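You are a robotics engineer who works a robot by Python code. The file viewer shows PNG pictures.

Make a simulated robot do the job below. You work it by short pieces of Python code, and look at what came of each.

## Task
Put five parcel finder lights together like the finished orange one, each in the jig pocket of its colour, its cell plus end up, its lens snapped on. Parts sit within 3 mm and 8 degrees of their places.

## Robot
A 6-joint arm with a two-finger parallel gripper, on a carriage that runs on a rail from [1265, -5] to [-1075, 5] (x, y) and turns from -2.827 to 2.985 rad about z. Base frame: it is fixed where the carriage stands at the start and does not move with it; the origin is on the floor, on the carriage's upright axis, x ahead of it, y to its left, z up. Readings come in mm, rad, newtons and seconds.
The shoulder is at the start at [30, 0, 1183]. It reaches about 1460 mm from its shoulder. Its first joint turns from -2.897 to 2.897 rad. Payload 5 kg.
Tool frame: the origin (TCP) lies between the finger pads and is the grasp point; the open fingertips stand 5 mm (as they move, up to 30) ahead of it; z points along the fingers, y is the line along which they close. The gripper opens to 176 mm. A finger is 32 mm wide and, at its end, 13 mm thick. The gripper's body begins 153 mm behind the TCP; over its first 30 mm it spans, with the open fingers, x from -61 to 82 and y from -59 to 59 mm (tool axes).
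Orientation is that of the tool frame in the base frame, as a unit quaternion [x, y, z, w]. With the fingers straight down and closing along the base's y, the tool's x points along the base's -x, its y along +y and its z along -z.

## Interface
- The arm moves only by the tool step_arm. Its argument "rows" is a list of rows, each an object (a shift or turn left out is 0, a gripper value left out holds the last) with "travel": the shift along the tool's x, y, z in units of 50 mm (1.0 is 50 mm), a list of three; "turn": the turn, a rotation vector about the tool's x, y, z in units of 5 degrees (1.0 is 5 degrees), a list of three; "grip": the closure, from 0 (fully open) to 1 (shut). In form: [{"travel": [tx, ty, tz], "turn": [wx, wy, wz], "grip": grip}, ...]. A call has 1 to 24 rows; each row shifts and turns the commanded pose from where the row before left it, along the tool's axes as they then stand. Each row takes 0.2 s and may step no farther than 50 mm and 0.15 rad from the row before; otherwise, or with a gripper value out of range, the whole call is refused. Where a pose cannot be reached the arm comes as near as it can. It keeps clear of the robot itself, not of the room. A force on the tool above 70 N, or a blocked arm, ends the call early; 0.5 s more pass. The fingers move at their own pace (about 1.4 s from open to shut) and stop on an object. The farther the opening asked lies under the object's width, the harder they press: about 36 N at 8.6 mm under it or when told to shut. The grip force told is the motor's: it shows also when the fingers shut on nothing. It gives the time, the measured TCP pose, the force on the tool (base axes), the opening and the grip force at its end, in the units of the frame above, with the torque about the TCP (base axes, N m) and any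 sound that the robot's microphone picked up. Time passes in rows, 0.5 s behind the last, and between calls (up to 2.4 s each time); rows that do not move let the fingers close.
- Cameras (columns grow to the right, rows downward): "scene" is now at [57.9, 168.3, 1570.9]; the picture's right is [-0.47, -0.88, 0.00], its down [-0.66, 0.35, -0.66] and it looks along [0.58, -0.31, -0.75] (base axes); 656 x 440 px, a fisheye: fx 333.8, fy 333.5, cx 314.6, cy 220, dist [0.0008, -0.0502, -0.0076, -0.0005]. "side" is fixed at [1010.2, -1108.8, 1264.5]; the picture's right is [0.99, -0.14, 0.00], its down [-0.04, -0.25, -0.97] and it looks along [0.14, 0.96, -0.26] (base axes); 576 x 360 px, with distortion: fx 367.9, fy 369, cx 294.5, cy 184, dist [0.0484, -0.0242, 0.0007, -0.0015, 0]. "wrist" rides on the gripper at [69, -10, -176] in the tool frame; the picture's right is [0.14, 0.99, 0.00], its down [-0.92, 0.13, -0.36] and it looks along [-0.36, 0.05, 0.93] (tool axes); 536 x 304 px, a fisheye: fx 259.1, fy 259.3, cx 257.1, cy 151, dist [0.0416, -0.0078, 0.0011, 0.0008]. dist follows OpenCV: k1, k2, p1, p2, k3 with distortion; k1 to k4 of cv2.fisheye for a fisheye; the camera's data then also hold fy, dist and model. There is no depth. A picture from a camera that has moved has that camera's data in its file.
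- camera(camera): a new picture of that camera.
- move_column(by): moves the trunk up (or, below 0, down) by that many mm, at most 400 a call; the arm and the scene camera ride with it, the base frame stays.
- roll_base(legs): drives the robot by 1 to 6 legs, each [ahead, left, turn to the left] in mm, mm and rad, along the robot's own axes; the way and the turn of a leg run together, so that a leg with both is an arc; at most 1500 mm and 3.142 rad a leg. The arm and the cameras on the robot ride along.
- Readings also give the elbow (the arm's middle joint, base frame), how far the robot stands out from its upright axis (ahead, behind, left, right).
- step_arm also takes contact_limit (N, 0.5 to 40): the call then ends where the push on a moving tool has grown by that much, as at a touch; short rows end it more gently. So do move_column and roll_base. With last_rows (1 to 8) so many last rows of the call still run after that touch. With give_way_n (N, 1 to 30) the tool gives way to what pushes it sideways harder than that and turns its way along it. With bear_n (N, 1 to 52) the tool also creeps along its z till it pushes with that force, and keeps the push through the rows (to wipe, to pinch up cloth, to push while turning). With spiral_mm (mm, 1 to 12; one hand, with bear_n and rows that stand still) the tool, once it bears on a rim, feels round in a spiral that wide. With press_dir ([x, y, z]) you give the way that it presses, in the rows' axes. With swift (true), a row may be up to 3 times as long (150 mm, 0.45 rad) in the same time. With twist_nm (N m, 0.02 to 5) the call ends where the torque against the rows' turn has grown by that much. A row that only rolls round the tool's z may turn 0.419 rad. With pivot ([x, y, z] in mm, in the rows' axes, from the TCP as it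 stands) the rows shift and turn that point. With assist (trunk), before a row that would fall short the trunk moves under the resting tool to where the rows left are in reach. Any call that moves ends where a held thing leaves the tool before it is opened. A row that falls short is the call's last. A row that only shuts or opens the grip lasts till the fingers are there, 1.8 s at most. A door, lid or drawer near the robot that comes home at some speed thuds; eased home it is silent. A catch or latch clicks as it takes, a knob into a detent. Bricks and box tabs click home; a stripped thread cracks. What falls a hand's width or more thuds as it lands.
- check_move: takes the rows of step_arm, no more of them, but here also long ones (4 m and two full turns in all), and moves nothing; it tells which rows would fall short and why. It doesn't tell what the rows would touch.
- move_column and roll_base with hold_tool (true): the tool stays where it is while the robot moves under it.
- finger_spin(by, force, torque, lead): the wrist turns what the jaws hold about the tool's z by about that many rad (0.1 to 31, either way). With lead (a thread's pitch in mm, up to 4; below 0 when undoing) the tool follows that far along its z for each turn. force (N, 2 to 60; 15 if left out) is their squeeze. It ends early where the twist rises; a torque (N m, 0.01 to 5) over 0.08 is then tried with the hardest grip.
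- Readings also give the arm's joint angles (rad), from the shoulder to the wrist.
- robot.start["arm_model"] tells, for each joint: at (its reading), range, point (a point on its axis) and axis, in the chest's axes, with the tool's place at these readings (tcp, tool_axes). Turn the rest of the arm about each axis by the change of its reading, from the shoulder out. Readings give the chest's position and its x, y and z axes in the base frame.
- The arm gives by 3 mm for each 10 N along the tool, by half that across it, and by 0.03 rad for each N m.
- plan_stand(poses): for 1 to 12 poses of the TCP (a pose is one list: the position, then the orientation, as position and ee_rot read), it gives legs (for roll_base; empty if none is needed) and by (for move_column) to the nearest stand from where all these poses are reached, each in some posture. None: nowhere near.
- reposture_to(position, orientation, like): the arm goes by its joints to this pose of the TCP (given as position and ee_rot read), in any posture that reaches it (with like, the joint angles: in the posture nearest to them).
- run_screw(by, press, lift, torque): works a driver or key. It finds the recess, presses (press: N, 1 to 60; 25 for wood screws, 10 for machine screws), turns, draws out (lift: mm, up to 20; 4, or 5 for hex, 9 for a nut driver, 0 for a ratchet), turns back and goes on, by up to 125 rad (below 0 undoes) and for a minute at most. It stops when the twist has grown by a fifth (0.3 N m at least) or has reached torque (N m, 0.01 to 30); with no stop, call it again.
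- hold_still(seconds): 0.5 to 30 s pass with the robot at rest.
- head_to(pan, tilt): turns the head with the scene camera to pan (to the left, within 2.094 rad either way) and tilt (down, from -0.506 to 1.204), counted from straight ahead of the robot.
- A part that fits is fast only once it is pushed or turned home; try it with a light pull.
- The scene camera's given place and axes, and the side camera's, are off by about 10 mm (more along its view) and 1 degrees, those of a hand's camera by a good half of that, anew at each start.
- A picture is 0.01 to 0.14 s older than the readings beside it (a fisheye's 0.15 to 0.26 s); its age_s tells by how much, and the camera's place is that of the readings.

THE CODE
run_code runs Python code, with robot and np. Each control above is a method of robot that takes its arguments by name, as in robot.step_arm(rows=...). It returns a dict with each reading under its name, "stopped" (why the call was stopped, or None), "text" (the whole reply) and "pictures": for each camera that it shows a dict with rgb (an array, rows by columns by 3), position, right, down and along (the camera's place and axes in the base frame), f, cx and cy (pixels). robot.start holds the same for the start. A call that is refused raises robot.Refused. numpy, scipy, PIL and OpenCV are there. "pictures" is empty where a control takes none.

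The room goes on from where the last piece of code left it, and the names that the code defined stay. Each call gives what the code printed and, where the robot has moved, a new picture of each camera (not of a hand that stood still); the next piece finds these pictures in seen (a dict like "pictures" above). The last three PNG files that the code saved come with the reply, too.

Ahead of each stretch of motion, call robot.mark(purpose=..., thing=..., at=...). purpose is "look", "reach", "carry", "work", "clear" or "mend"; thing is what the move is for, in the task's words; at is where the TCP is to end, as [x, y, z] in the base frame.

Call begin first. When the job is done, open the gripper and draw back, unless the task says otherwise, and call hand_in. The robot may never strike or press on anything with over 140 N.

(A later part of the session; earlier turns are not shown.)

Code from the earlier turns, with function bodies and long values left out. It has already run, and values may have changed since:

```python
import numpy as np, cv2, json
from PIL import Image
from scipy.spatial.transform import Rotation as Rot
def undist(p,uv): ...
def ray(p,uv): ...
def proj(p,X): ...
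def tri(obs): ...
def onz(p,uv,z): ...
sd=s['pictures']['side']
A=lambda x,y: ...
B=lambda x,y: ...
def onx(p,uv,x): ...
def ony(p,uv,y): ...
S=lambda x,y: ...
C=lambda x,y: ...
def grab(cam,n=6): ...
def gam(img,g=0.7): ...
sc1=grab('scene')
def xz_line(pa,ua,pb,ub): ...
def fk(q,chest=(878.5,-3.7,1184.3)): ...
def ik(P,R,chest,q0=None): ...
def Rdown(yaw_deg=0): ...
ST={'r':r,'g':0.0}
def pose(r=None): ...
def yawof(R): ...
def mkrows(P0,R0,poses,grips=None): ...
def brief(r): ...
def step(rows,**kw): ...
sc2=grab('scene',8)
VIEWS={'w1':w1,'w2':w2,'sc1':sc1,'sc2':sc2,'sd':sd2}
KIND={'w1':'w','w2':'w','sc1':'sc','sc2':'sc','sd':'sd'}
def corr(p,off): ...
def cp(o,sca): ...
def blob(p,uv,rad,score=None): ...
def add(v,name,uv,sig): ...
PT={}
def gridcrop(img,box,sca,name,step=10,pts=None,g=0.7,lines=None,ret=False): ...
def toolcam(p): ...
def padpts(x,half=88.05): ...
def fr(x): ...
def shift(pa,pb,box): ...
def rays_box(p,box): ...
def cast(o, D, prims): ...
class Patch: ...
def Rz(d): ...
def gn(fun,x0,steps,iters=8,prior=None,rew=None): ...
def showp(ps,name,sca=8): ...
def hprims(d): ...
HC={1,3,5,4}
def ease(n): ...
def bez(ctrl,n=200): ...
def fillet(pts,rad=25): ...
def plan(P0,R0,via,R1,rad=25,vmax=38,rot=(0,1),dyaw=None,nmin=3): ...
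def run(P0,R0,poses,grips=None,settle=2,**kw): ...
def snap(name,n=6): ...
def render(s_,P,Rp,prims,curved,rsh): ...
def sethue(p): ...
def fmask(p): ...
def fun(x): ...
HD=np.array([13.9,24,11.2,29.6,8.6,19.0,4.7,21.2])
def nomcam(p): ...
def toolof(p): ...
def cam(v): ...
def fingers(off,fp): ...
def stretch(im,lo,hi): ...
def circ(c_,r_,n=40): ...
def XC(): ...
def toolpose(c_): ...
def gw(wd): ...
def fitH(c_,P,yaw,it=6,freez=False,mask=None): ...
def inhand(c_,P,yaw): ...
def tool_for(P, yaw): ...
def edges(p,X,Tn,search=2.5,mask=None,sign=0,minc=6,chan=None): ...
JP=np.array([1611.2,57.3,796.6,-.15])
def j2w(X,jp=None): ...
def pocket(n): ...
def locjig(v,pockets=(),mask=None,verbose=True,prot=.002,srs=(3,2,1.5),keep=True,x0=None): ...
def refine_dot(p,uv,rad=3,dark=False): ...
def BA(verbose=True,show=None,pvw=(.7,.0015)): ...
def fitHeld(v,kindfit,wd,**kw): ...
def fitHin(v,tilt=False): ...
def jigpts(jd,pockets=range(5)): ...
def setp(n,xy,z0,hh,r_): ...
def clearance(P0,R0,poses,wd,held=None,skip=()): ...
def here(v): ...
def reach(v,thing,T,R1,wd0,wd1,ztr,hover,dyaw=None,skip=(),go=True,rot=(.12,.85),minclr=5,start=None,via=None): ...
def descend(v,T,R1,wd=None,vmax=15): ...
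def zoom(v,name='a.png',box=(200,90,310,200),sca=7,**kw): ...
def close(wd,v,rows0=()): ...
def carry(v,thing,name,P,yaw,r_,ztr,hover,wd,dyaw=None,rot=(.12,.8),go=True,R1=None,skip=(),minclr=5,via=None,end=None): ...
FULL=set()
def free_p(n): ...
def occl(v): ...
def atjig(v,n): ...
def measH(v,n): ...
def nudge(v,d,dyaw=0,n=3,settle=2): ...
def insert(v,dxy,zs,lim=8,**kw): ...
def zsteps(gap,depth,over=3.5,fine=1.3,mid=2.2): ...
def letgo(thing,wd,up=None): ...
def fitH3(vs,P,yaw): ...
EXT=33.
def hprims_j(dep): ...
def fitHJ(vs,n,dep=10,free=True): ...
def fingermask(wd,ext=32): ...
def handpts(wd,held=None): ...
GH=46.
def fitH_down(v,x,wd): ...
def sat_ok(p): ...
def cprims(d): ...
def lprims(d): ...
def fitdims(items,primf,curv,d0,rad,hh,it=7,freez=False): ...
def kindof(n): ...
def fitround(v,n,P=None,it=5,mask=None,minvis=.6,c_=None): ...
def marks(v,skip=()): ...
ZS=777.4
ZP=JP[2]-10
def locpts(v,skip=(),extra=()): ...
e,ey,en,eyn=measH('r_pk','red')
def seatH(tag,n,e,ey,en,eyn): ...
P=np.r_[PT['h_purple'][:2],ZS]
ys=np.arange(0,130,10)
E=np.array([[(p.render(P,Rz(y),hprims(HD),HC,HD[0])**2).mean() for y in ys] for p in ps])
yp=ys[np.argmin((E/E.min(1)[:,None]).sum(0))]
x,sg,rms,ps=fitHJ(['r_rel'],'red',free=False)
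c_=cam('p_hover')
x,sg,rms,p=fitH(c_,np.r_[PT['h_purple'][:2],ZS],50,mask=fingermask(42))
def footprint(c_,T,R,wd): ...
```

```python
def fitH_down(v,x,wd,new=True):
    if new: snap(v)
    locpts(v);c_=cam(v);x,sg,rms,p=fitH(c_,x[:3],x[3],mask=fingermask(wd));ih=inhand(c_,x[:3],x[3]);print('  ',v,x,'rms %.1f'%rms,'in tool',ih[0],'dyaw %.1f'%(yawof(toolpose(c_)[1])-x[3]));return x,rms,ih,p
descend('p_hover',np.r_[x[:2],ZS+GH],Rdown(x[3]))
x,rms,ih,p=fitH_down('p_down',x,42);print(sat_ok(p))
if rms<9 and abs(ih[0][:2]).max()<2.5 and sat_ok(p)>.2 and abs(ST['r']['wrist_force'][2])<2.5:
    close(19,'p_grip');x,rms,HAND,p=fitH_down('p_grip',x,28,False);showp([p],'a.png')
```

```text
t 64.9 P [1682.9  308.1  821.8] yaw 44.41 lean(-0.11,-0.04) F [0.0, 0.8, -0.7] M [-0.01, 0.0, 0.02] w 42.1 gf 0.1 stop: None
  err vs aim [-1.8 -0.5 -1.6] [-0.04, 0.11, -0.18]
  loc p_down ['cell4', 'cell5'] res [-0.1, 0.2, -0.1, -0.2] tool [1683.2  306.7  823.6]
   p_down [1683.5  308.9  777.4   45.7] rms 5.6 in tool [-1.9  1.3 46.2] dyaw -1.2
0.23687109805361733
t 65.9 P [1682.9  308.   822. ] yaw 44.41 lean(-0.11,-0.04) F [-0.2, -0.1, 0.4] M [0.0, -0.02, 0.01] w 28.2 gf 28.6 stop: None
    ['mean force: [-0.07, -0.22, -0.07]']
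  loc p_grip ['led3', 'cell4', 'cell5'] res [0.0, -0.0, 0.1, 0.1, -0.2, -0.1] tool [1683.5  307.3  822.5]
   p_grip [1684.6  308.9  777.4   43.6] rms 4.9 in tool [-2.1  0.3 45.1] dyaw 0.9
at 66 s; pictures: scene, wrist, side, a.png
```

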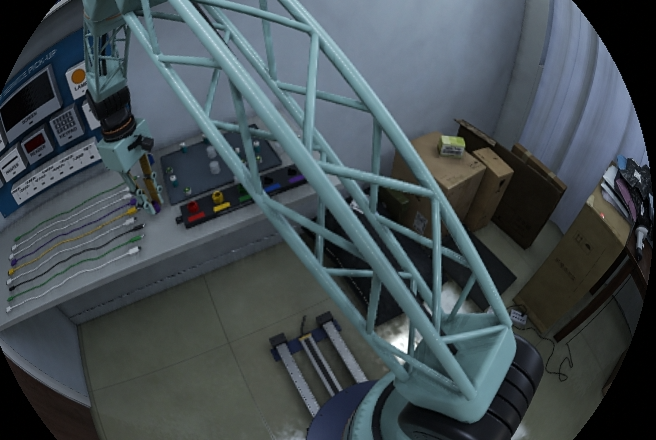

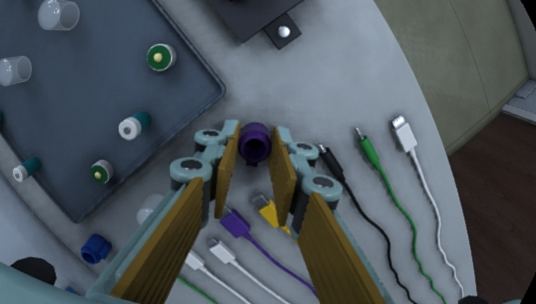

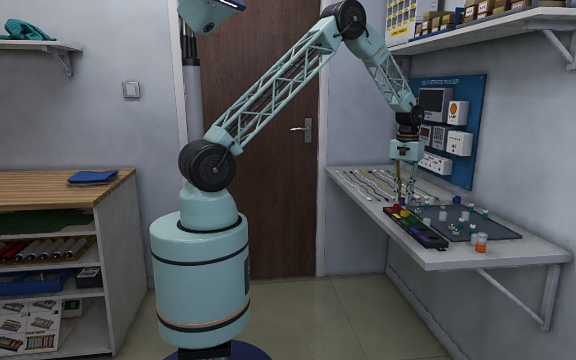

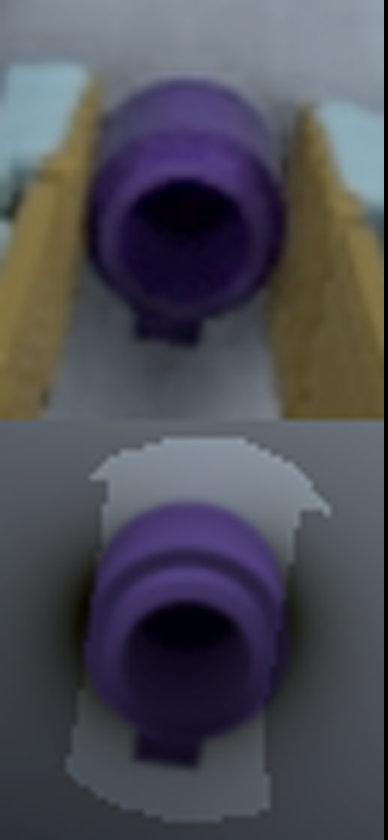

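```python
HAND=(HAND[0]+[-.13,0,.4],HAND[1])
BL={'y':0}
carry('p_grip',"purple housing to the purple jig pocket",'h_purple',pocket('purple'),JP[3],19,882,10,28,end=10)
e,ey,en,eyn=measH('p_pk','purple');zoom('p_pk',g=.5)
```

```text
clearance [('j_green', np.float64(20.5)), ('j_yellow', np.float64(21.3)), ('lens2', np.float64(27.1)), ('led5', np.float64(27.7))]
  rows 17
t 70.0 P [1609.4  -84.1  850.3] yaw 0.69 lean(0.11,0.23) F [-0.5, -0.1, -1.1] M [0.02, 0.0, -0.02] w 28.2 gf 28.6 stop: None
    ['mean force: [0.05, -0.27, -0.16]']
  err vs aim [ 1.4  2.3 -0.6] [0.11, -0.34, 0.03]
p_pk n 197 197 rms 0.11 dv [ 0.2  0.4 -0.3] [-0.0, 0.01, -0.03]
in-hand change [-0.09, -0.4, 2.22] rms 5.9
  part-pocket [1.5, 1.42, 9.26] yaw 2.3 | by grasp [1.58, 1.82, 9.26] yaw 0.1 tilt [-0.1 -0.1]
at 70 s; pictures: scene, wrist, side, a.png
```

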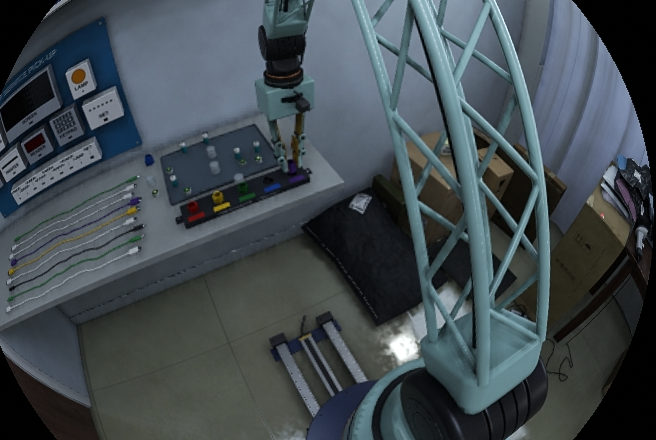

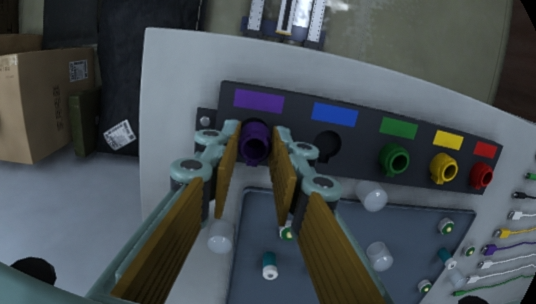

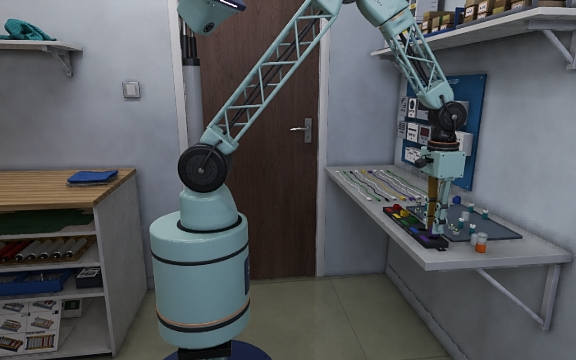

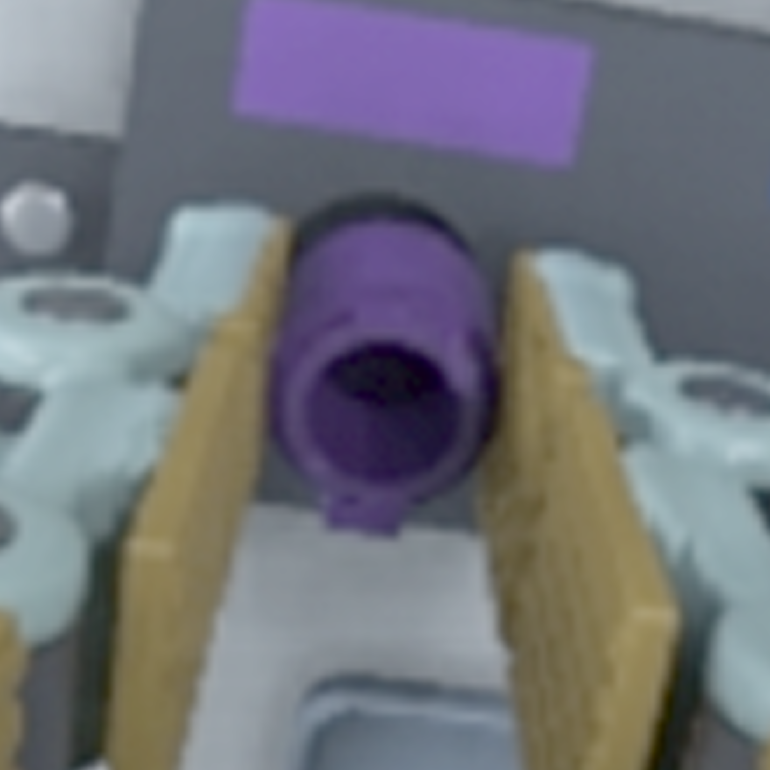

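```python
def seatH(tag,n,e,ey,en,eyn):
    wm=lambda e,en:.75*e+.25*en
    m=wm(e,en);v=tag+'_pk'
    nudge(v,[-m[0],-m[1],2.3-m[2]],-(.75*ey+.25*eyn))
    v=tag+'_pk2';e,ey,en,eyn=measH(v,n);m=wm(e,en)
    if np.linalg.norm(m[:2])>.85:
        nudge(v,[-m[0],-m[1],min(0,1.3-m[2])],0,n=2);v=tag+'_pk3';e,ey,en,eyn=measH(v,n);m=wm(e,en)
        if np.linalg.norm(m[:2])>.85: return None
    insert(v,(-m[0]-.1,-m[1]),zsteps(m[2],10,over=5),lim=7)
    o=measH(tag+'_in',n);zoom(tag+'_in',g=.5);return o
o=seatH('p','purple',e,ey,en,eyn)
```

```text
t 71.1 P [1608.3  -85.7  843.1] yaw -0.92 lean(0.00,0.23) F [-0.2, 0.1, -0.6] M [-0.01, -0.02, 0.01] w 28.2 gf 27.9 stop: None
    ['mean force: [-0.23, -0.42, -0.63]']
p_pk2 n 196 196 rms 0.12 dv [ 0.1  1.1 -0.5] [-0.0, -0.16, -0.01]
in-hand change [0.27, -0.42, 0.13] rms 6.2
  part-pocket [0.0, -0.1, 3.32] yaw -1.6 | by grasp [-0.27, 0.32, 3.32] yaw -1.7 tilt [-0.2 -0. ]
t 72.8 P [1608.9  -86.1  840.5] yaw -0.92 lean(-0.11,0.34) F [-0.2, 0.9, 0.7] M [-0.01, 0.02, -0.01] w 28.2 gf 28.3 stop: stopped in row 6: the force on the tool changed by as much as was asked; the commanded pose now lies on the row's line, as far along as the tool got
    ["stopped in row 6: the force on the tool changed by as much as was asked; the commanded pose now lies on the row's line, as far along as the tool got"]
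p_in n 196 196 rms 0.12 dv [0.1 0.4 0.7] [0.0, -0.01, -0.06]
in-hand change [-0.15, -0.33, -2.5] rms 4.5
  part-pocket [-0.09, -0.78, -0.16] yaw -4.2 | by grasp [0.06, -0.45, -0.16] yaw -1.7 tilt [-0.2 -0.1]
at 73 s; pictures: scene, wrist, side, a.png
```

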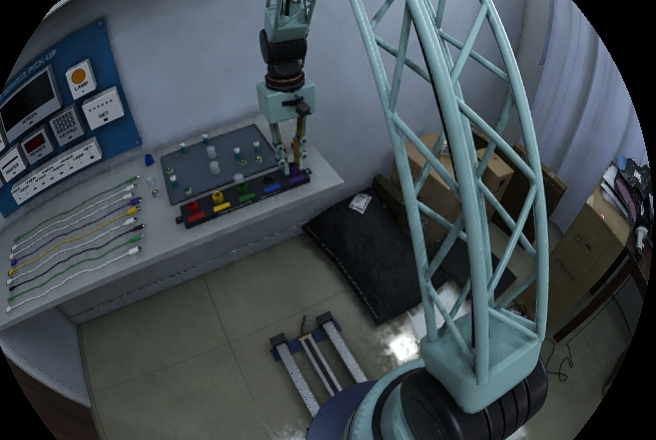

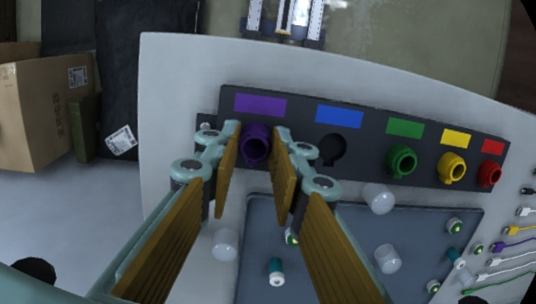

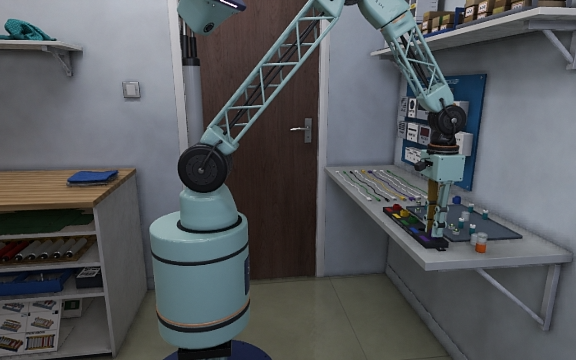

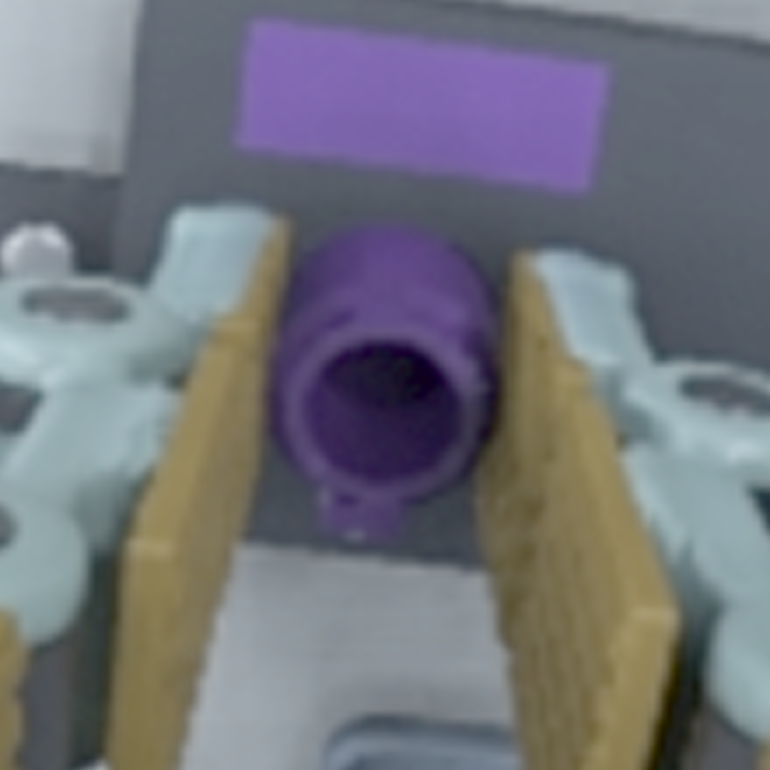

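```python
nudge('p_in',[0,1.0,.5],1.6,n=2,settle=1)
e,ey,en,eyn=measH('p_pk3','purple');m=.75*e+.25*en
if np.linalg.norm(m[:2])<.6:
    insert('p_pk3',(-m[0]-.1,-m[1]*.5),zsteps(max(m[2],0),10,over=5),lim=7);o=measH('p_in2','purple');zoom('p_in2',g=.5)
```

```text
t 73.6 P [1608.5  -85.9  840.6] yaw 0.69 lean(-0.00,0.34) F [1.2, -1.0, -1.0] M [0.0, -0.09, 0.0] w 28.2 gf 28.3 stop: None
p_pk3 n 195 195 rms 0.12 dv [-0.2 -0.8 -0.1] [0.0, -0.22, 0.3]
in-hand change [-0.14, -0.28, -1.88] rms 4.2
  part-pocket [-0.08, -0.63, -0.21] yaw -2.3 | by grasp [0.06, -0.34, -0.21] yaw -0.5 tilt [-0.3 -0.1]
t 74.7 P [1608.1  -85.7  840.6] yaw 0.69 lean(-0.00,0.34) F [1.4, -0.6, -0.1] M [-0.02, -0.02, 0.0] w 28.2 gf 28.6 stop: stopped in row 3: the force on the tool changed by as much as was asked; the commanded pose now lies on the row's line, as far along as the tool got
    ["stopped in row 3: the force on the tool changed by as much as was asked; the commanded pose now lies on the row's line, as far along as the tool got"]
p_in2 n 195 195 rms 0.11 dv [-0.4 -0.9 -0.3] [0.01, -0.08, -0.08]
in-hand change [-0.09, -0.35, -2.1] rms 4.3
  part-pocket [-0.38, 0.01, -0.08] yaw -2.2 | by grasp [-0.29, 0.36, -0.08] yaw -0.1 tilt [-0.3 -0.1]
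at 75 s; pictures: scene, wrist, side, a.png
```

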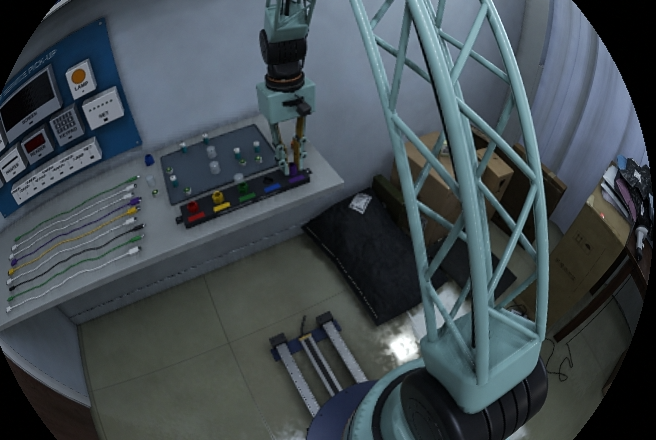

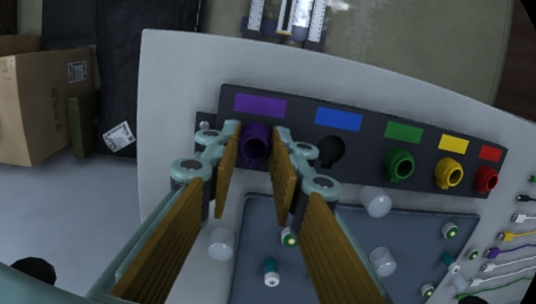

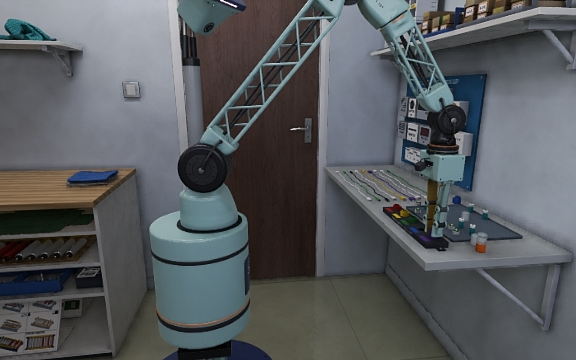

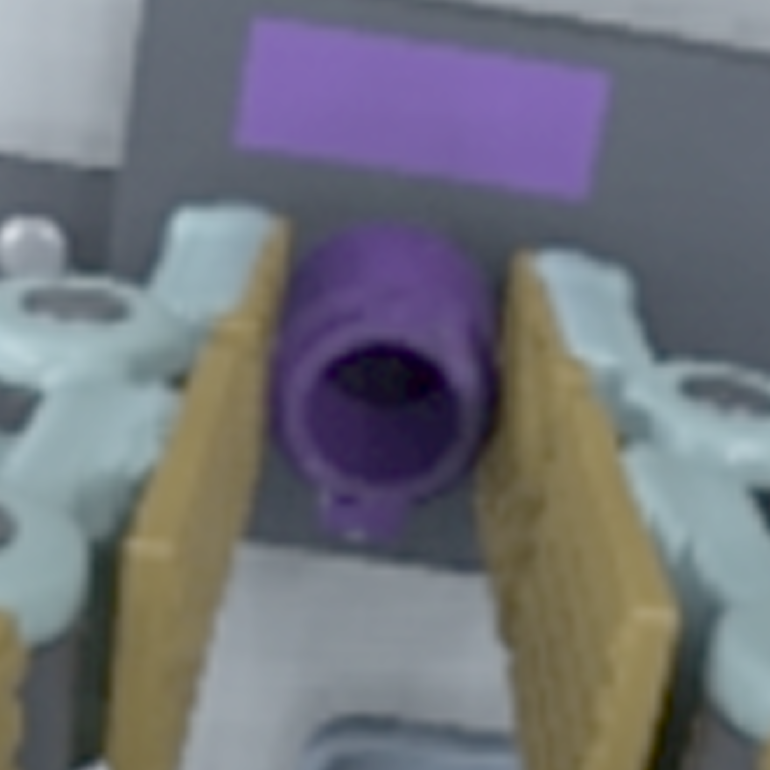

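```python
o=[]
for v in('p_pk','p_in2','r_pk3'):
    if v!='r_pk3':(Pp,Rp),p2=fitHin(v,True);print(Pp-pocket('purple'),np.degrees(Rp[:2,2]))
    im=VIEWS[v]['f32'];o.append(gridcrop(stretch(im,5,75),(236,115,276,172),14,None,g=None,ret=True))
Image.fromarray(np.hstack(o)).save('a.png')
r=robot.hold_still(seconds=.5);ST['r']=r;brief(r)
```

```text
in-hand change [-0.36, -0.41, 2.26, 0.95] rms 5.9
[1.2 1.4 9.3] [ 0.9 -0.1]
in-hand change [-0.88, -0.38, -1.58, 2.19] rms 4.3
[-1.2 -0.  -0.1] [ 1.9 -0.1]
t 75.2 P [1608.1  -85.8  840.6] yaw 0.69 lean(-0.00,0.34) F [0.5, -0.3, 0.4] M [0.01, -0.01, 0.02] w 28.2 gf 28.6 stop: None
    ['mean force: [0.14, 0.35, 1.04]']
at 75 s; pictures: scene, wrist, side, a.png
```

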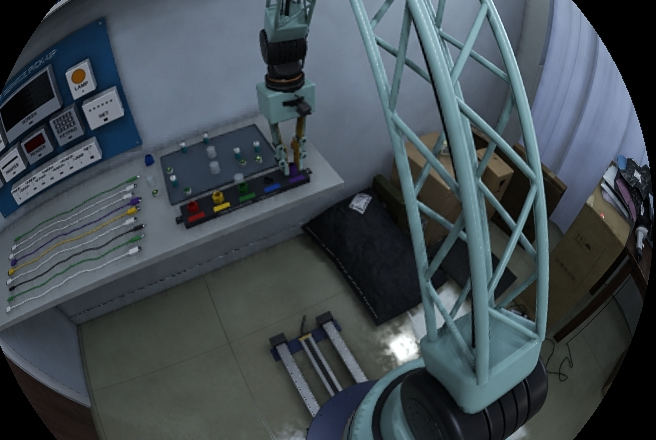

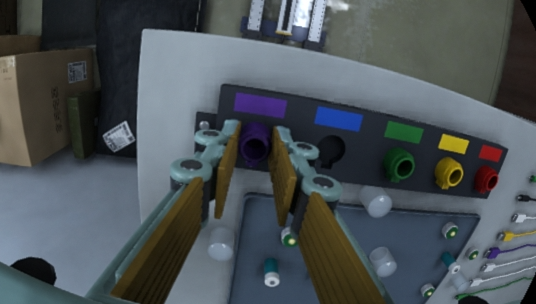

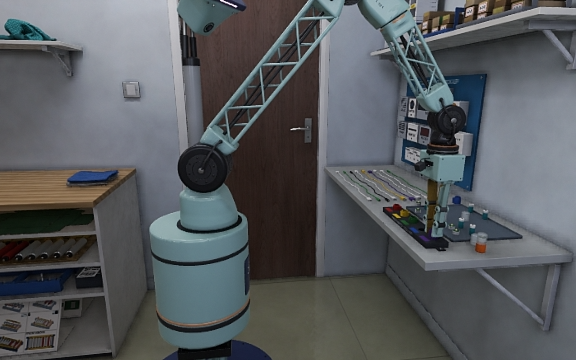

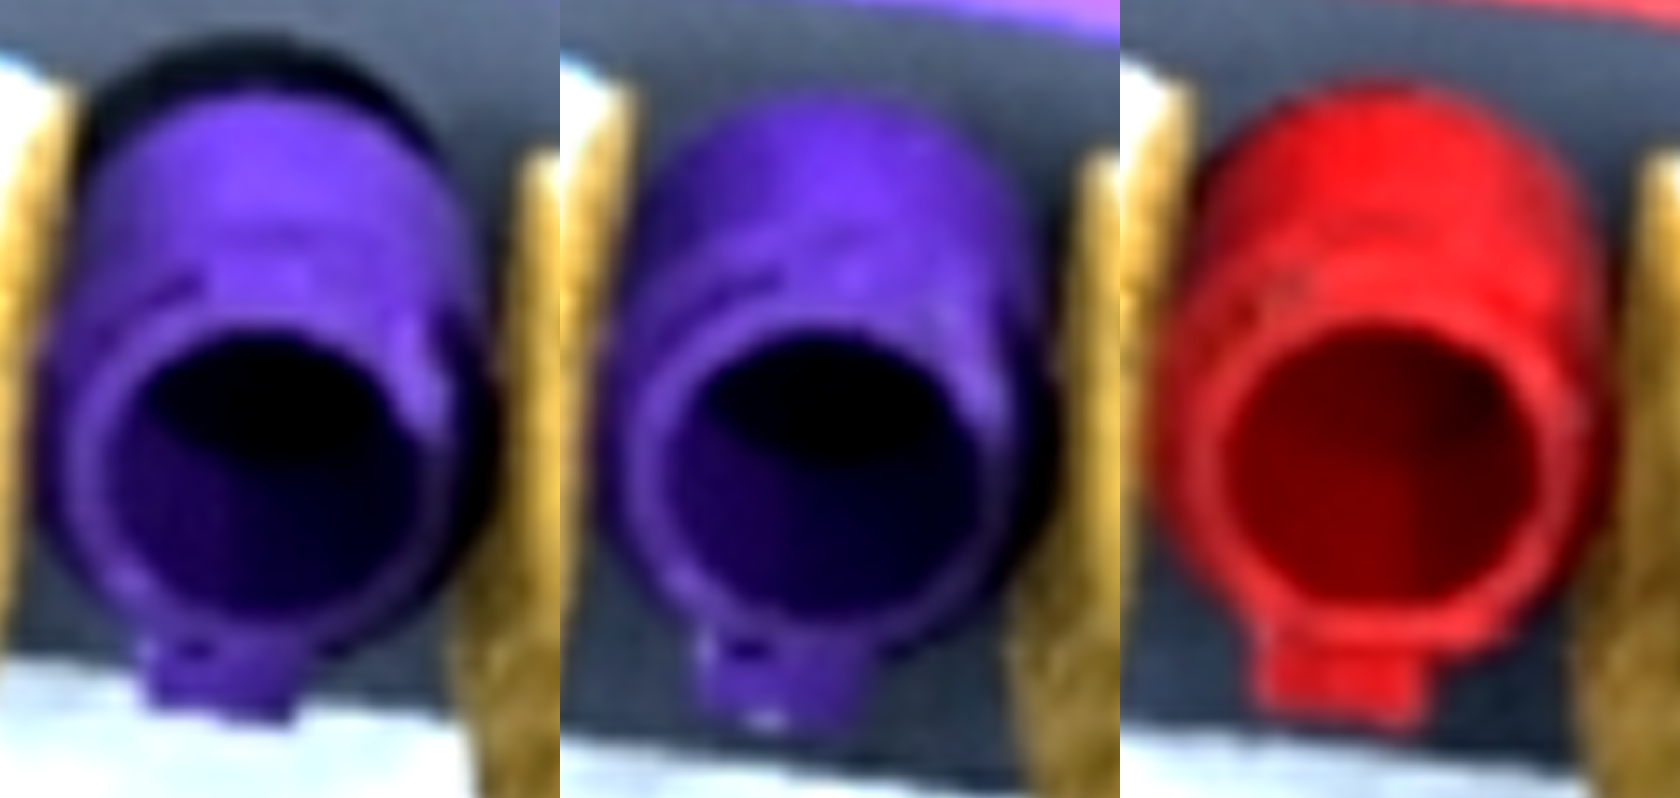

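```python
P0,R0=here('p_in2');R1=Rz(-1.9)@R0
ds=[(.6,.05,.5),(1.0,.1,.4),(1.0,.1,-.6)]+[(1.0,.1,-z) for z in(1.7,2.8,4.2,6,7.8,9.2,10.5,11.8,13,14.2,15.4)]
r=step(mkrows(P0,R0,[(P0+d,R1) for d in ds]),contact_limit=7)
o=measH('p_in3','purple');zoom('p_in3',g=.5)
```

```text
t 78.4 P [1610.5  -87.   830.4] yaw -1.49 lean(-0.11,0.35) F [-0.7, -0.5, 0.7] M [0.0, -0.02, 0.02] w 28.2 gf 29.0 stop: stopped in row 13: the force on the tool changed by as much as was asked; the commanded pose now lies on the row's line, as far along as the tool got
    ["stopped in row 13: the force on the tool changed by as much as was asked; the commanded pose now lies on the row's line, as far along as the tool got"]
p_in3 n 196 196 rms 0.12 dv [-0.4  0.4 -0.4] [0.0, -0.05, -0.06]
in-hand change [-0.07, -0.31, -1.82] rms 3.7
  part-pocket [0.51, 0.37, -10.4] yaw -3.9 | by grasp [0.58, 0.68, -10.4] yaw -2.1 tilt [-0.1 -0.1]
at 78 s; pictures: scene, wrist, side, a.png
```

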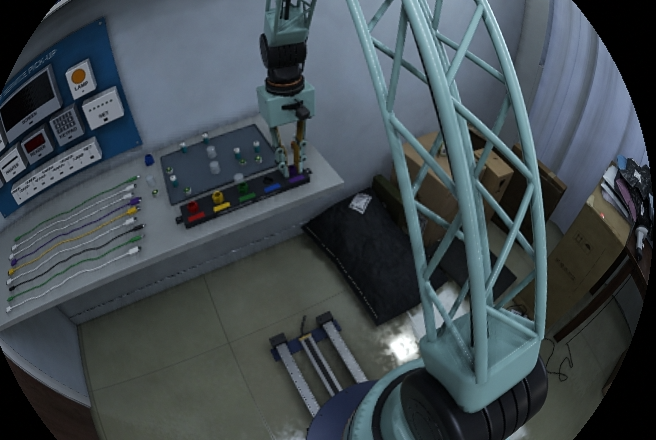

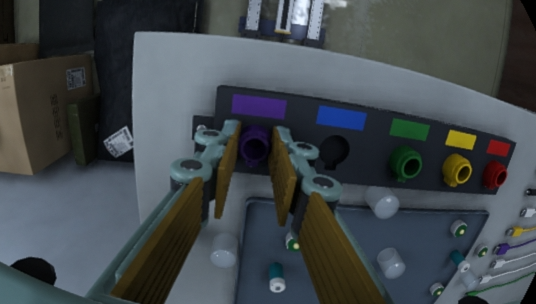

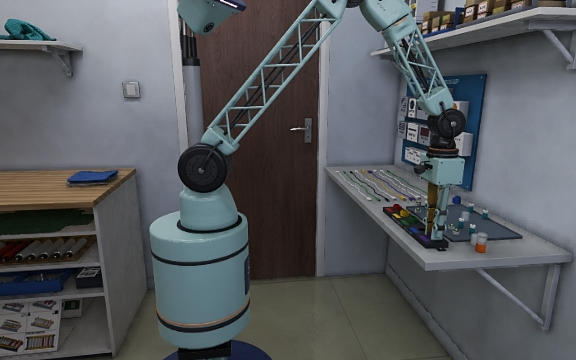

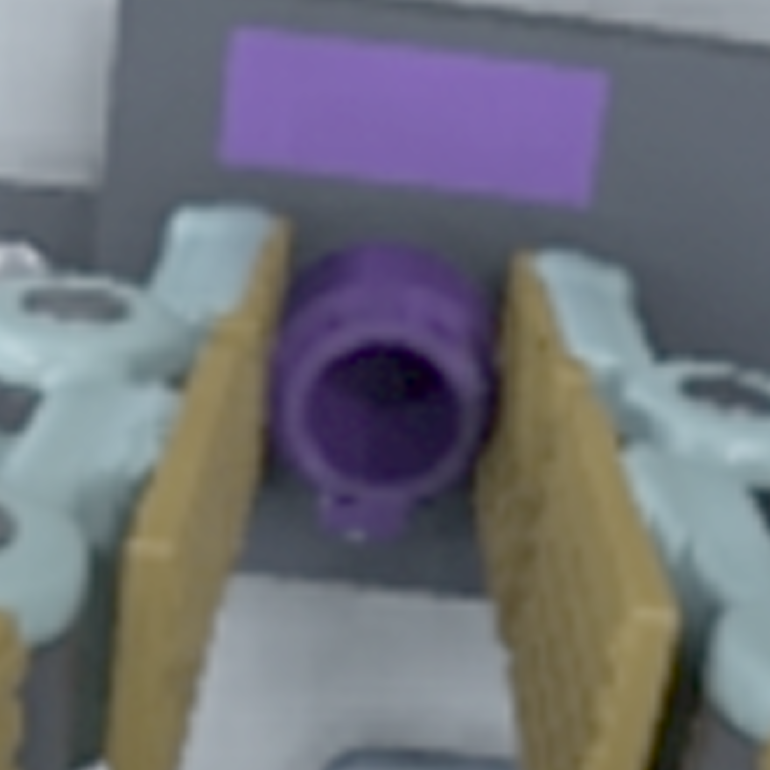

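```python
letgo("purple housing",42);setp('j_purple',pocket('purple'),ZP,30,15);FULL.add('purple')
c_=atjig('p_rel','purple');x,sg,rms,ps=fitHJ(['p_rel'],'purple',free=False);print(x,rms)
gridcrop(sc2['rgb'],(55,40,165,180),7,'a.png');gridcrop(sc1['rgb'],(65,80,175,210),7,'b.png');gridcrop(sd['rgb'],(415,85,495,205),8,'c.png')
```

```text
t 78.9 P [1610.5  -87.   830.3] yaw -1.49 lean(0.00,0.34) F [-0.6, -0.3, -0.4] M [-0.03, 0.0, 0.02] w 42.1 gf 0.1 stop: None
    ['mean force: [0.03, 0.11, 0.25]']
p_rel n 192 192 rms 0.12 dv [-0.5  0.5 -0.4] [0.0, -0.04, -0.06]
[ 0.3  0.3 -1.7] 4.749090421418615
at 79 s; pictures: scene, wrist, side, a.png, b.png, c.png
```

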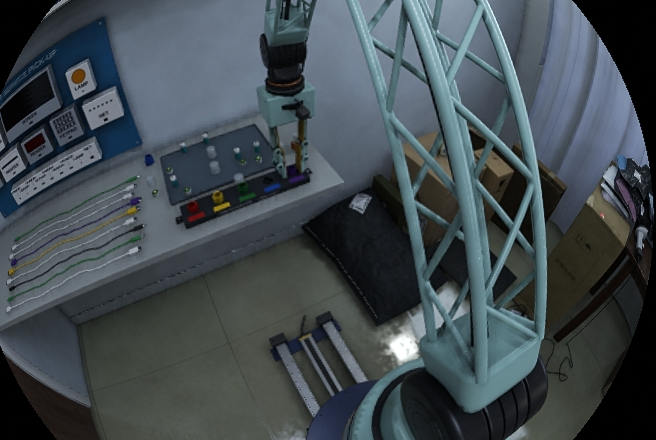

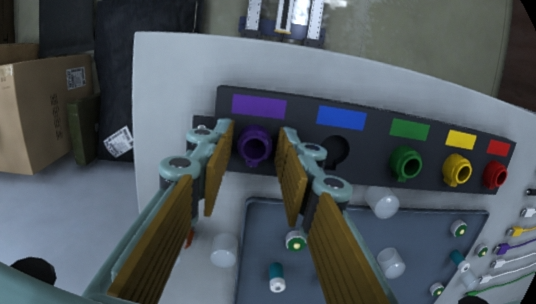

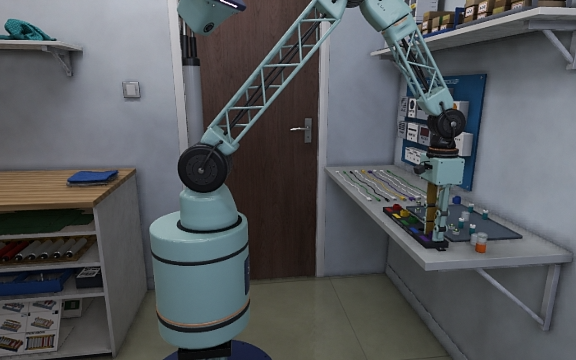

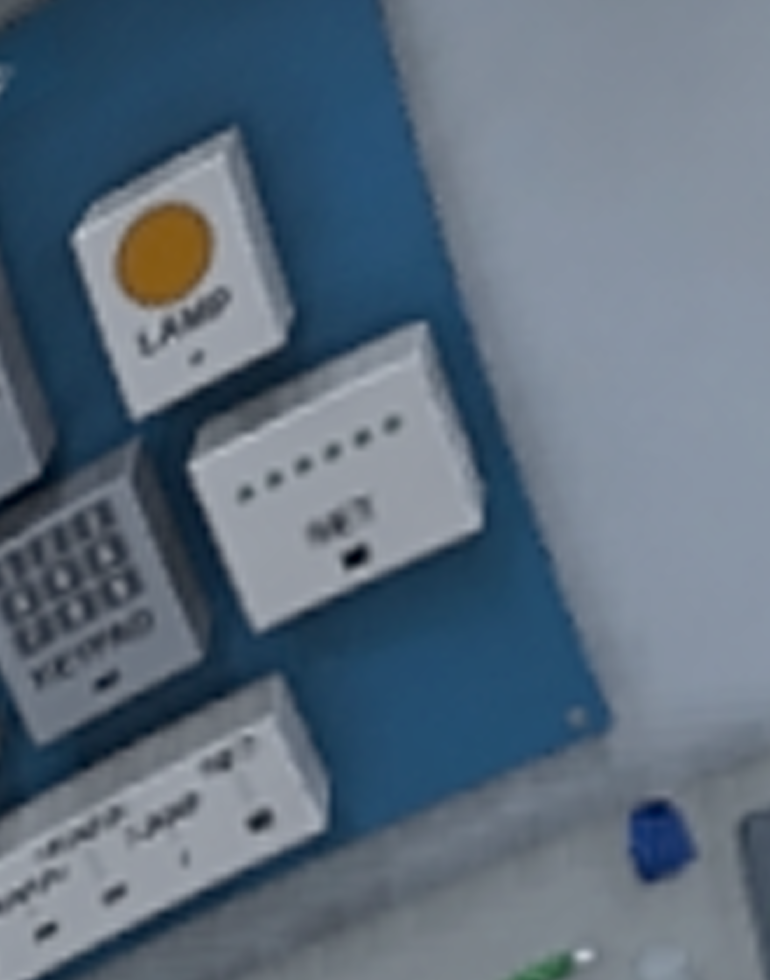

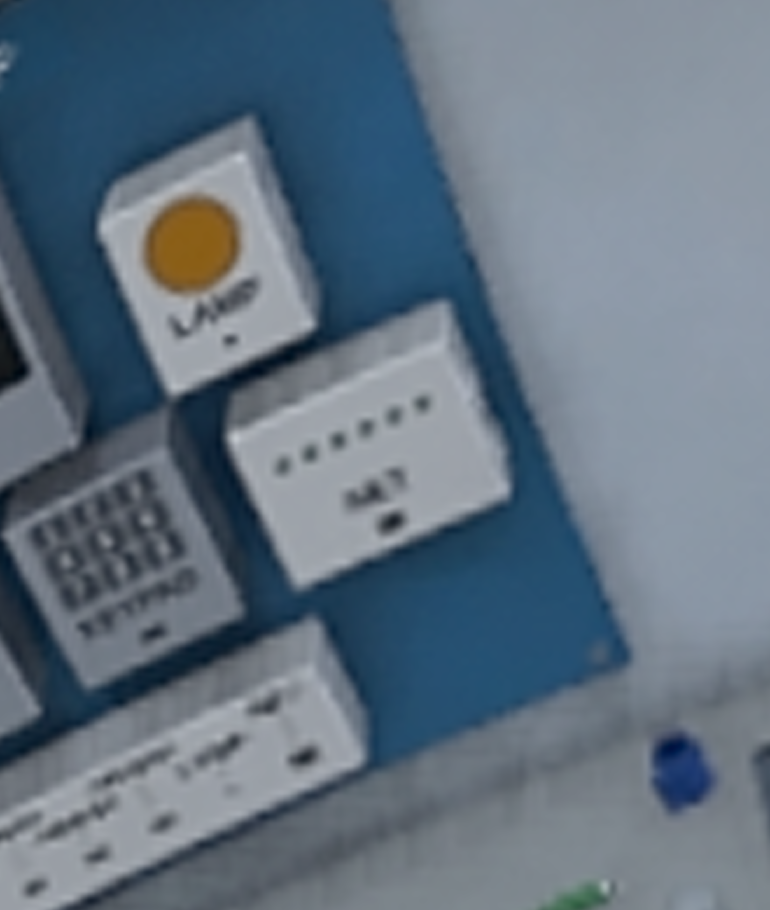

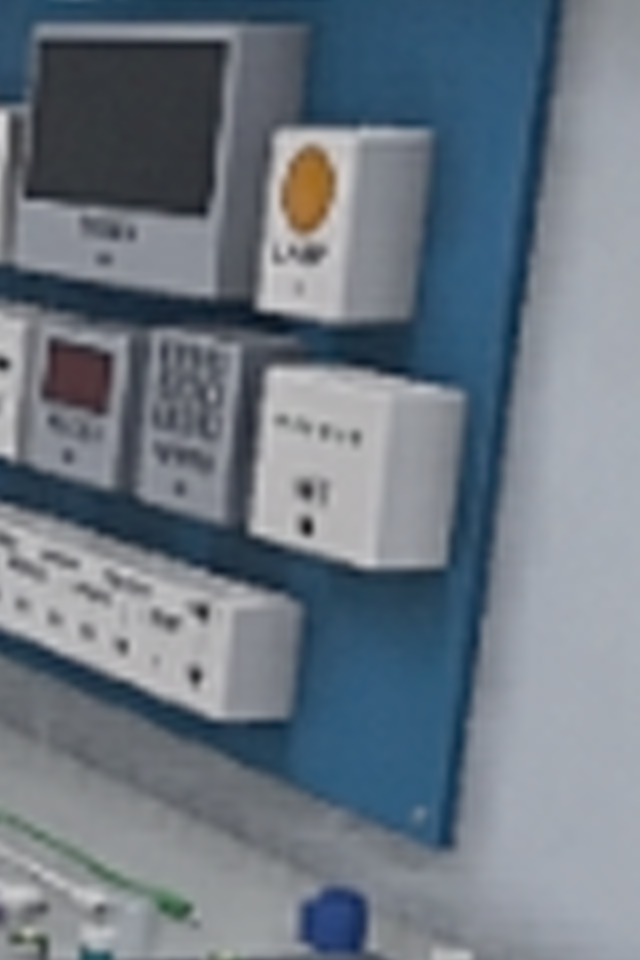

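```python
A2=cp((55,40),7);B2=cp((65,80),7);C2=cp((415,85),8)
for n,q in dict(NETbf=((483,525),(512,494),(374,570)),NETtf=((420,358),(445,345),(394,392)),NETtb=((426,320),(447,298),(467,391)),NETbfar=((258,634),(300,590),(248,537)),LAMPbf=((286,342),(316,330),(345,324)),LAMPtf=((228,148),(244,152),(360,130)),strip_bf=((326,828),(366,765),(216,722)),strip_tf=((275,700),(318,660),(233,604)),panel=((612,727),(630,661),(440,847))).items():
    print(n,*tri([(cam('sc2'),A2(*q[0])),(cam('sc1'),B2(*q[1])),(cam('sd'),C2(*q[2]))]))
c1,cs=cam('sc1'),cam('sd')
for ua in [(400,130),(650,25),(100,315)]: print(xz_line(c1,C(*ua),cs,S(420,143))[0])
c_=cam('p_grip');x,sg,rms,p=fitH(c_,np.r_[PT['h_blue'][:2],ZS],165,it=8);print(x,rms);HB=x
```

```text
NETbf [1943.9  325.4  975.2] [1.2, 0.6, 0.7]
NETtf [1943.3  326.9 1067.1] [0.3, 1.9, 2.1]
NETtb [1984.2  324.9 1068.5] [0.5, 0.5, 0.1]
NETbfar [1941.9  444.1  973.9] [1.4, 1.2, 1.8]
LAMPbf [1947.8  382.9 1099.1] [1.5, 1.1, 0.4]
LAMPtf [1942.6  381.3 1200.5] [1.5, 2.0, 0.5]
strip_bf [1940.2  454.9  863. ] [1.7, 0.2, 2.0]
strip_tf [1941.3  451.   935. ] [4.5, 1.4, 3.1]
panel [1989.8  309.9  823.3] [0.2, 0.6, 0.4]
[1791.7  296.6 1437.1]
[1798.7  132.7 1438.7]
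[1799.6  543.9 1438.9]
[1927.   298.4  777.4  147. ] 5.262777020126369
at 79 s; pictures: none, as the robot has not moved
```

```python
P=np.r_[1927.3,298,ZS];vs=('sc2','sc1','sd','r_hover','r_grip','p_hover','p_grip')
ps=[sethue(Patch(cam(v),P,21,31,fingermask(VIEWS[v].get('gw',176)) if KIND[v]=='w' else None)) for v in vs]
ys=np.arange(130,200,5);E=np.array([[(p.render(P,Rz(y),hprims(HD),HC,HD[0])**2).mean() for y in ys] for p in ps]);print(ys);print(E-E.min(1)[:,None]);print((E/E.min(1)[:,None]).sum(0))
[p.render(P,Rz(160),hprims(HD),HC,HD[0]) for p in ps];showp(ps[3:],'a.png')
def Rlean(psi,al): return Rz(psi)@Rot.from_euler('y',al,degrees=True).as_matrix()@np.diag([-1.,1,-1])
def boxclear(P0,R0,poses):
    body=np.array([[x,y,z] for x in np.linspace(-61,61,7) for y in np.linspace(-59,59,7) for z in np.linspace(-153,-240,5)]+[[x,y,z] for x in(61,90) for y in(-28,8) for z in(-160,-185,-215)])
    best=[1e9,1e9]
    for Pn,Rn in [(P0,R0)]+list(poses):
        X=Pn+body@Rn.T;best[0]=min(best[0],1984-X[:,0].max())
        for lo,hi in(((1942,325,974),(1990,445,1068)),((1942,381,1099),(1990,460,1201))):
            best[1]=min(best[1],np.linalg.norm(np.maximum(np.maximum(np.array(lo)-X,X-np.array(hi)),0),axis=1).min())
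    print('  wall, boxes',np.round(best,1));return min(best)
RB=Rlean(175,21);print(RB.round(2).tolist())
TB=P+[0,0,15.7]-RB@[-5,0,EXT];print(TB,(TB+handpts(42)@RB.T)[:,2].min()-ZS)
ps_=reach('p_rel','',TB,RB,42,42,888,38,dyaw=176.5,go=False,rot=(.1,.82));P0,R0=here('p_rel');boxclear(P0,R0,ps_+[(TB,RB)])
rows=mkrows(P0,R0,ps_)
print(robot.check_move(rows=rows[:24])['text'])
q,e_=ik(TB,RB,(877.8,-5.1,1039.6),[-.3,.8,0,1.3,0,.6,-2.7]);print(q.round(2).tolist(),e_,fk(q,(877.8,-5.1,1039.6))[2][3:6])
```

```text
[130 135 140 145 150 155 160 165 170 175 180 185 190 195]
[[ 0.   2.3  7.6 14.1 19.  21.6 22.1 22.2 22.4 22.9 23.8 24.2 25.2 26.6]
 [ 0.   0.7  6.2 11.8 17.3 19.8 20.6 21.1 21.4 22.  22.  21.6 21.6 22.1]
 [16.8 15.4 13.4 12.   9.3  4.9  2.8  1.8  0.   1.   2.3  0.   7.7 21.2]
 [ 1.1  0.   4.  10.  16.7 21.1 23.6 24.9 28.8 37.1 45.5 52.7 57.7 61. ]
 [ 2.1  0.   3.9 10.5 16.9 20.5 22.5 22.2 25.7 33.4 41.6 48.2 52.8 54.4]
 [ 3.   0.   0.1  2.7  4.8  6.3  8.7 11.4 12.5 13.1 13.8 14.7 15.4 15.5]
 [ 0.2  0.   0.2  0.7  1.3  2.9  4.8  5.8  7.3  9.2 10.6 11.2 11.3 11.3]]
[ 7.3  7.2  7.7  8.5  9.2  9.7 10.  10.2 10.5 11.1 11.7 12.2 12.6 12.9]
[[0.93, -0.09, 0.36], [-0.08, -1.0, -0.03], [0.36, 0.0, -0.93]]
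[1920.2  298.6  825.7] 11.75795255500168
  clearance [('j_purple', np.float64(4.9)), ('h_blue', np.float64(20.0)), ('wall', np.float64(38.1)), ('lens3', np.float64(39.0))]
  rows 31
  wall, boxes [34.8  0.8]
every row is in reach
[-0.34, 0.93, 0.0, 1.3, -0.27, 0.59, -2.52] 2.2737367544323206e-13 [[1425.3  176.8 1390.5]
 [1563.4  225.4 1333.4]
 [1801.3  309.  1136.6]]
at 79 s; pictures: scene, wrist, side, a.png
```

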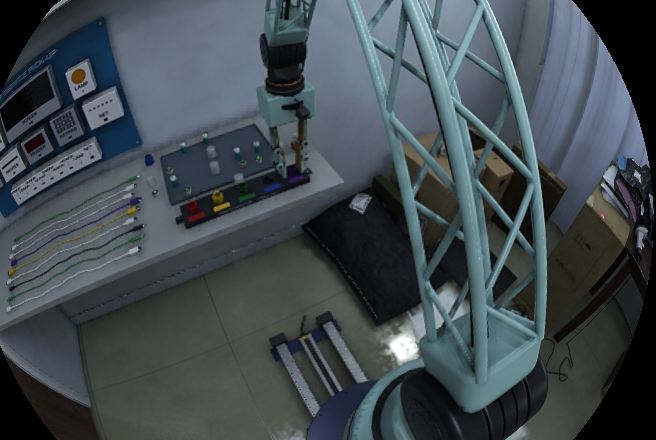

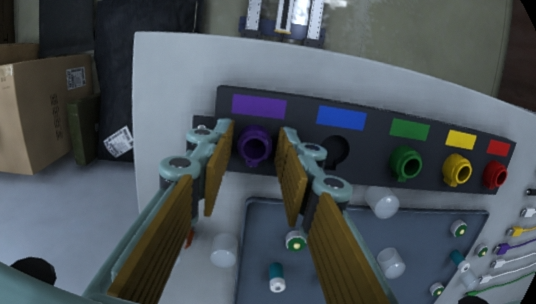

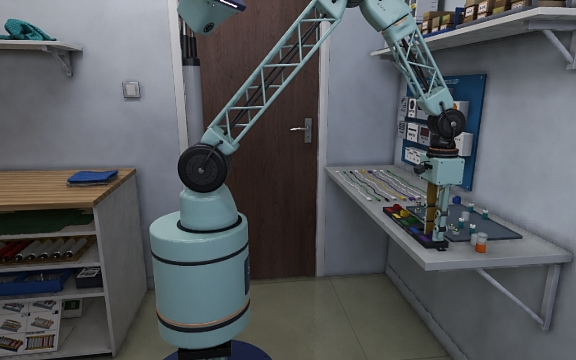

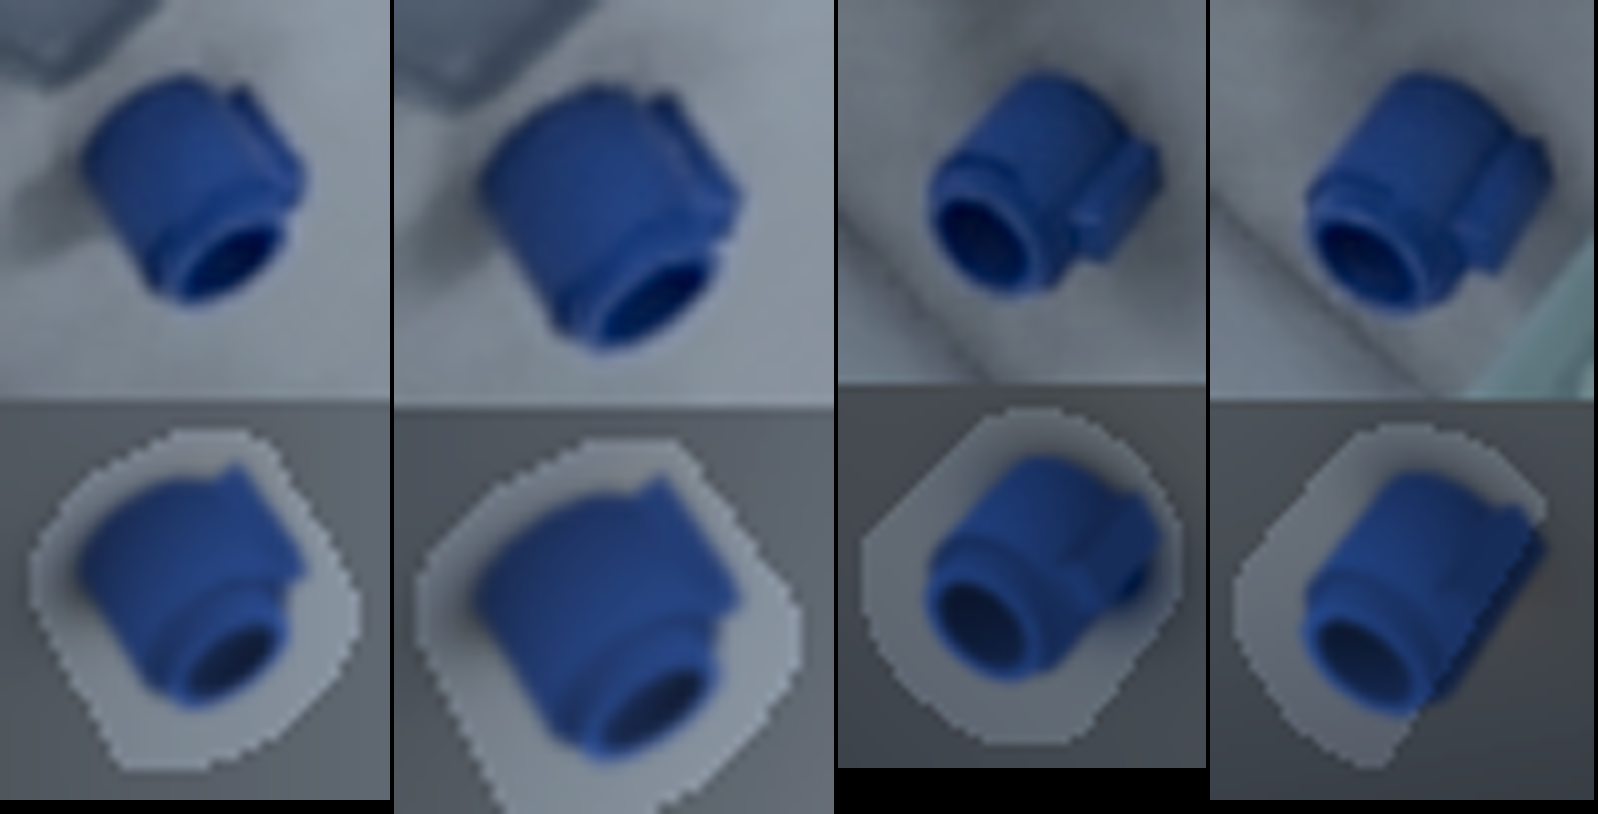

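```python
def graspB(P,psi,al,xs=-7,low=12):
    R=Rlean(psi,al);T=P-R@[xs,0,EXT];T[2]+=ZS+low-(T+handpts(28)@R.T)[:,2].min();return T,R,(T+R@[xs,0,EXT])[2]-ZS
for psi,al in[(155,24),(155,27),(155,30),(158,26),(158,28),(160,27),(45,-18),(45,-21)]:
    T,R,hq=graspB(P,psi,al,-7 if al>0 else 7);print(psi,al,T,round(hq,1));boxclear(T,R,[(T+[0,0,z],R) for z in(20,40,65)])
sdn=grab('side',6);c_=cam('sd');Pt,Rt=here('p_rel')
gridcrop(sdn['rgb'],(405,95,485,205),8,'a.png',lines=[proj(c_,Pt+np.array([[-61,-59,z],[61,-59,z],[61,59,z],[-61,59,z],[-61,-59,z]])@Rt.T) for z in(-153,-235)])
```

```text
155 24 [1920.9  301.   826.1] 15.7
  wall, boxes [35.7  2. ]
155 27 [1919.4  301.7  826.1] 16.1
  wall, boxes [45.9  4.1]
155 30 [1917.8  302.4  826. ] 16.5
  wall, boxes [56.2 14.2]
158 26 [1919.7  301.1  826.1] 15.9
  wall, boxes [43.8  2.7]
158 28 [1918.7  301.5  826. ] 16.2
  wall, boxes [50.8  8.8]
160 27 [1919.1  301.   826.1] 16.1
  wall, boxes [48.2  6.3]
45 -18 [1924.8  295.5  825.7] 14.8
  wall, boxes [ 9.9 23.9]
45 -21 [1923.6  294.3  825.9] 15.2
  wall, boxes [17.2 33.8]
at 79 s; pictures: a.png
```

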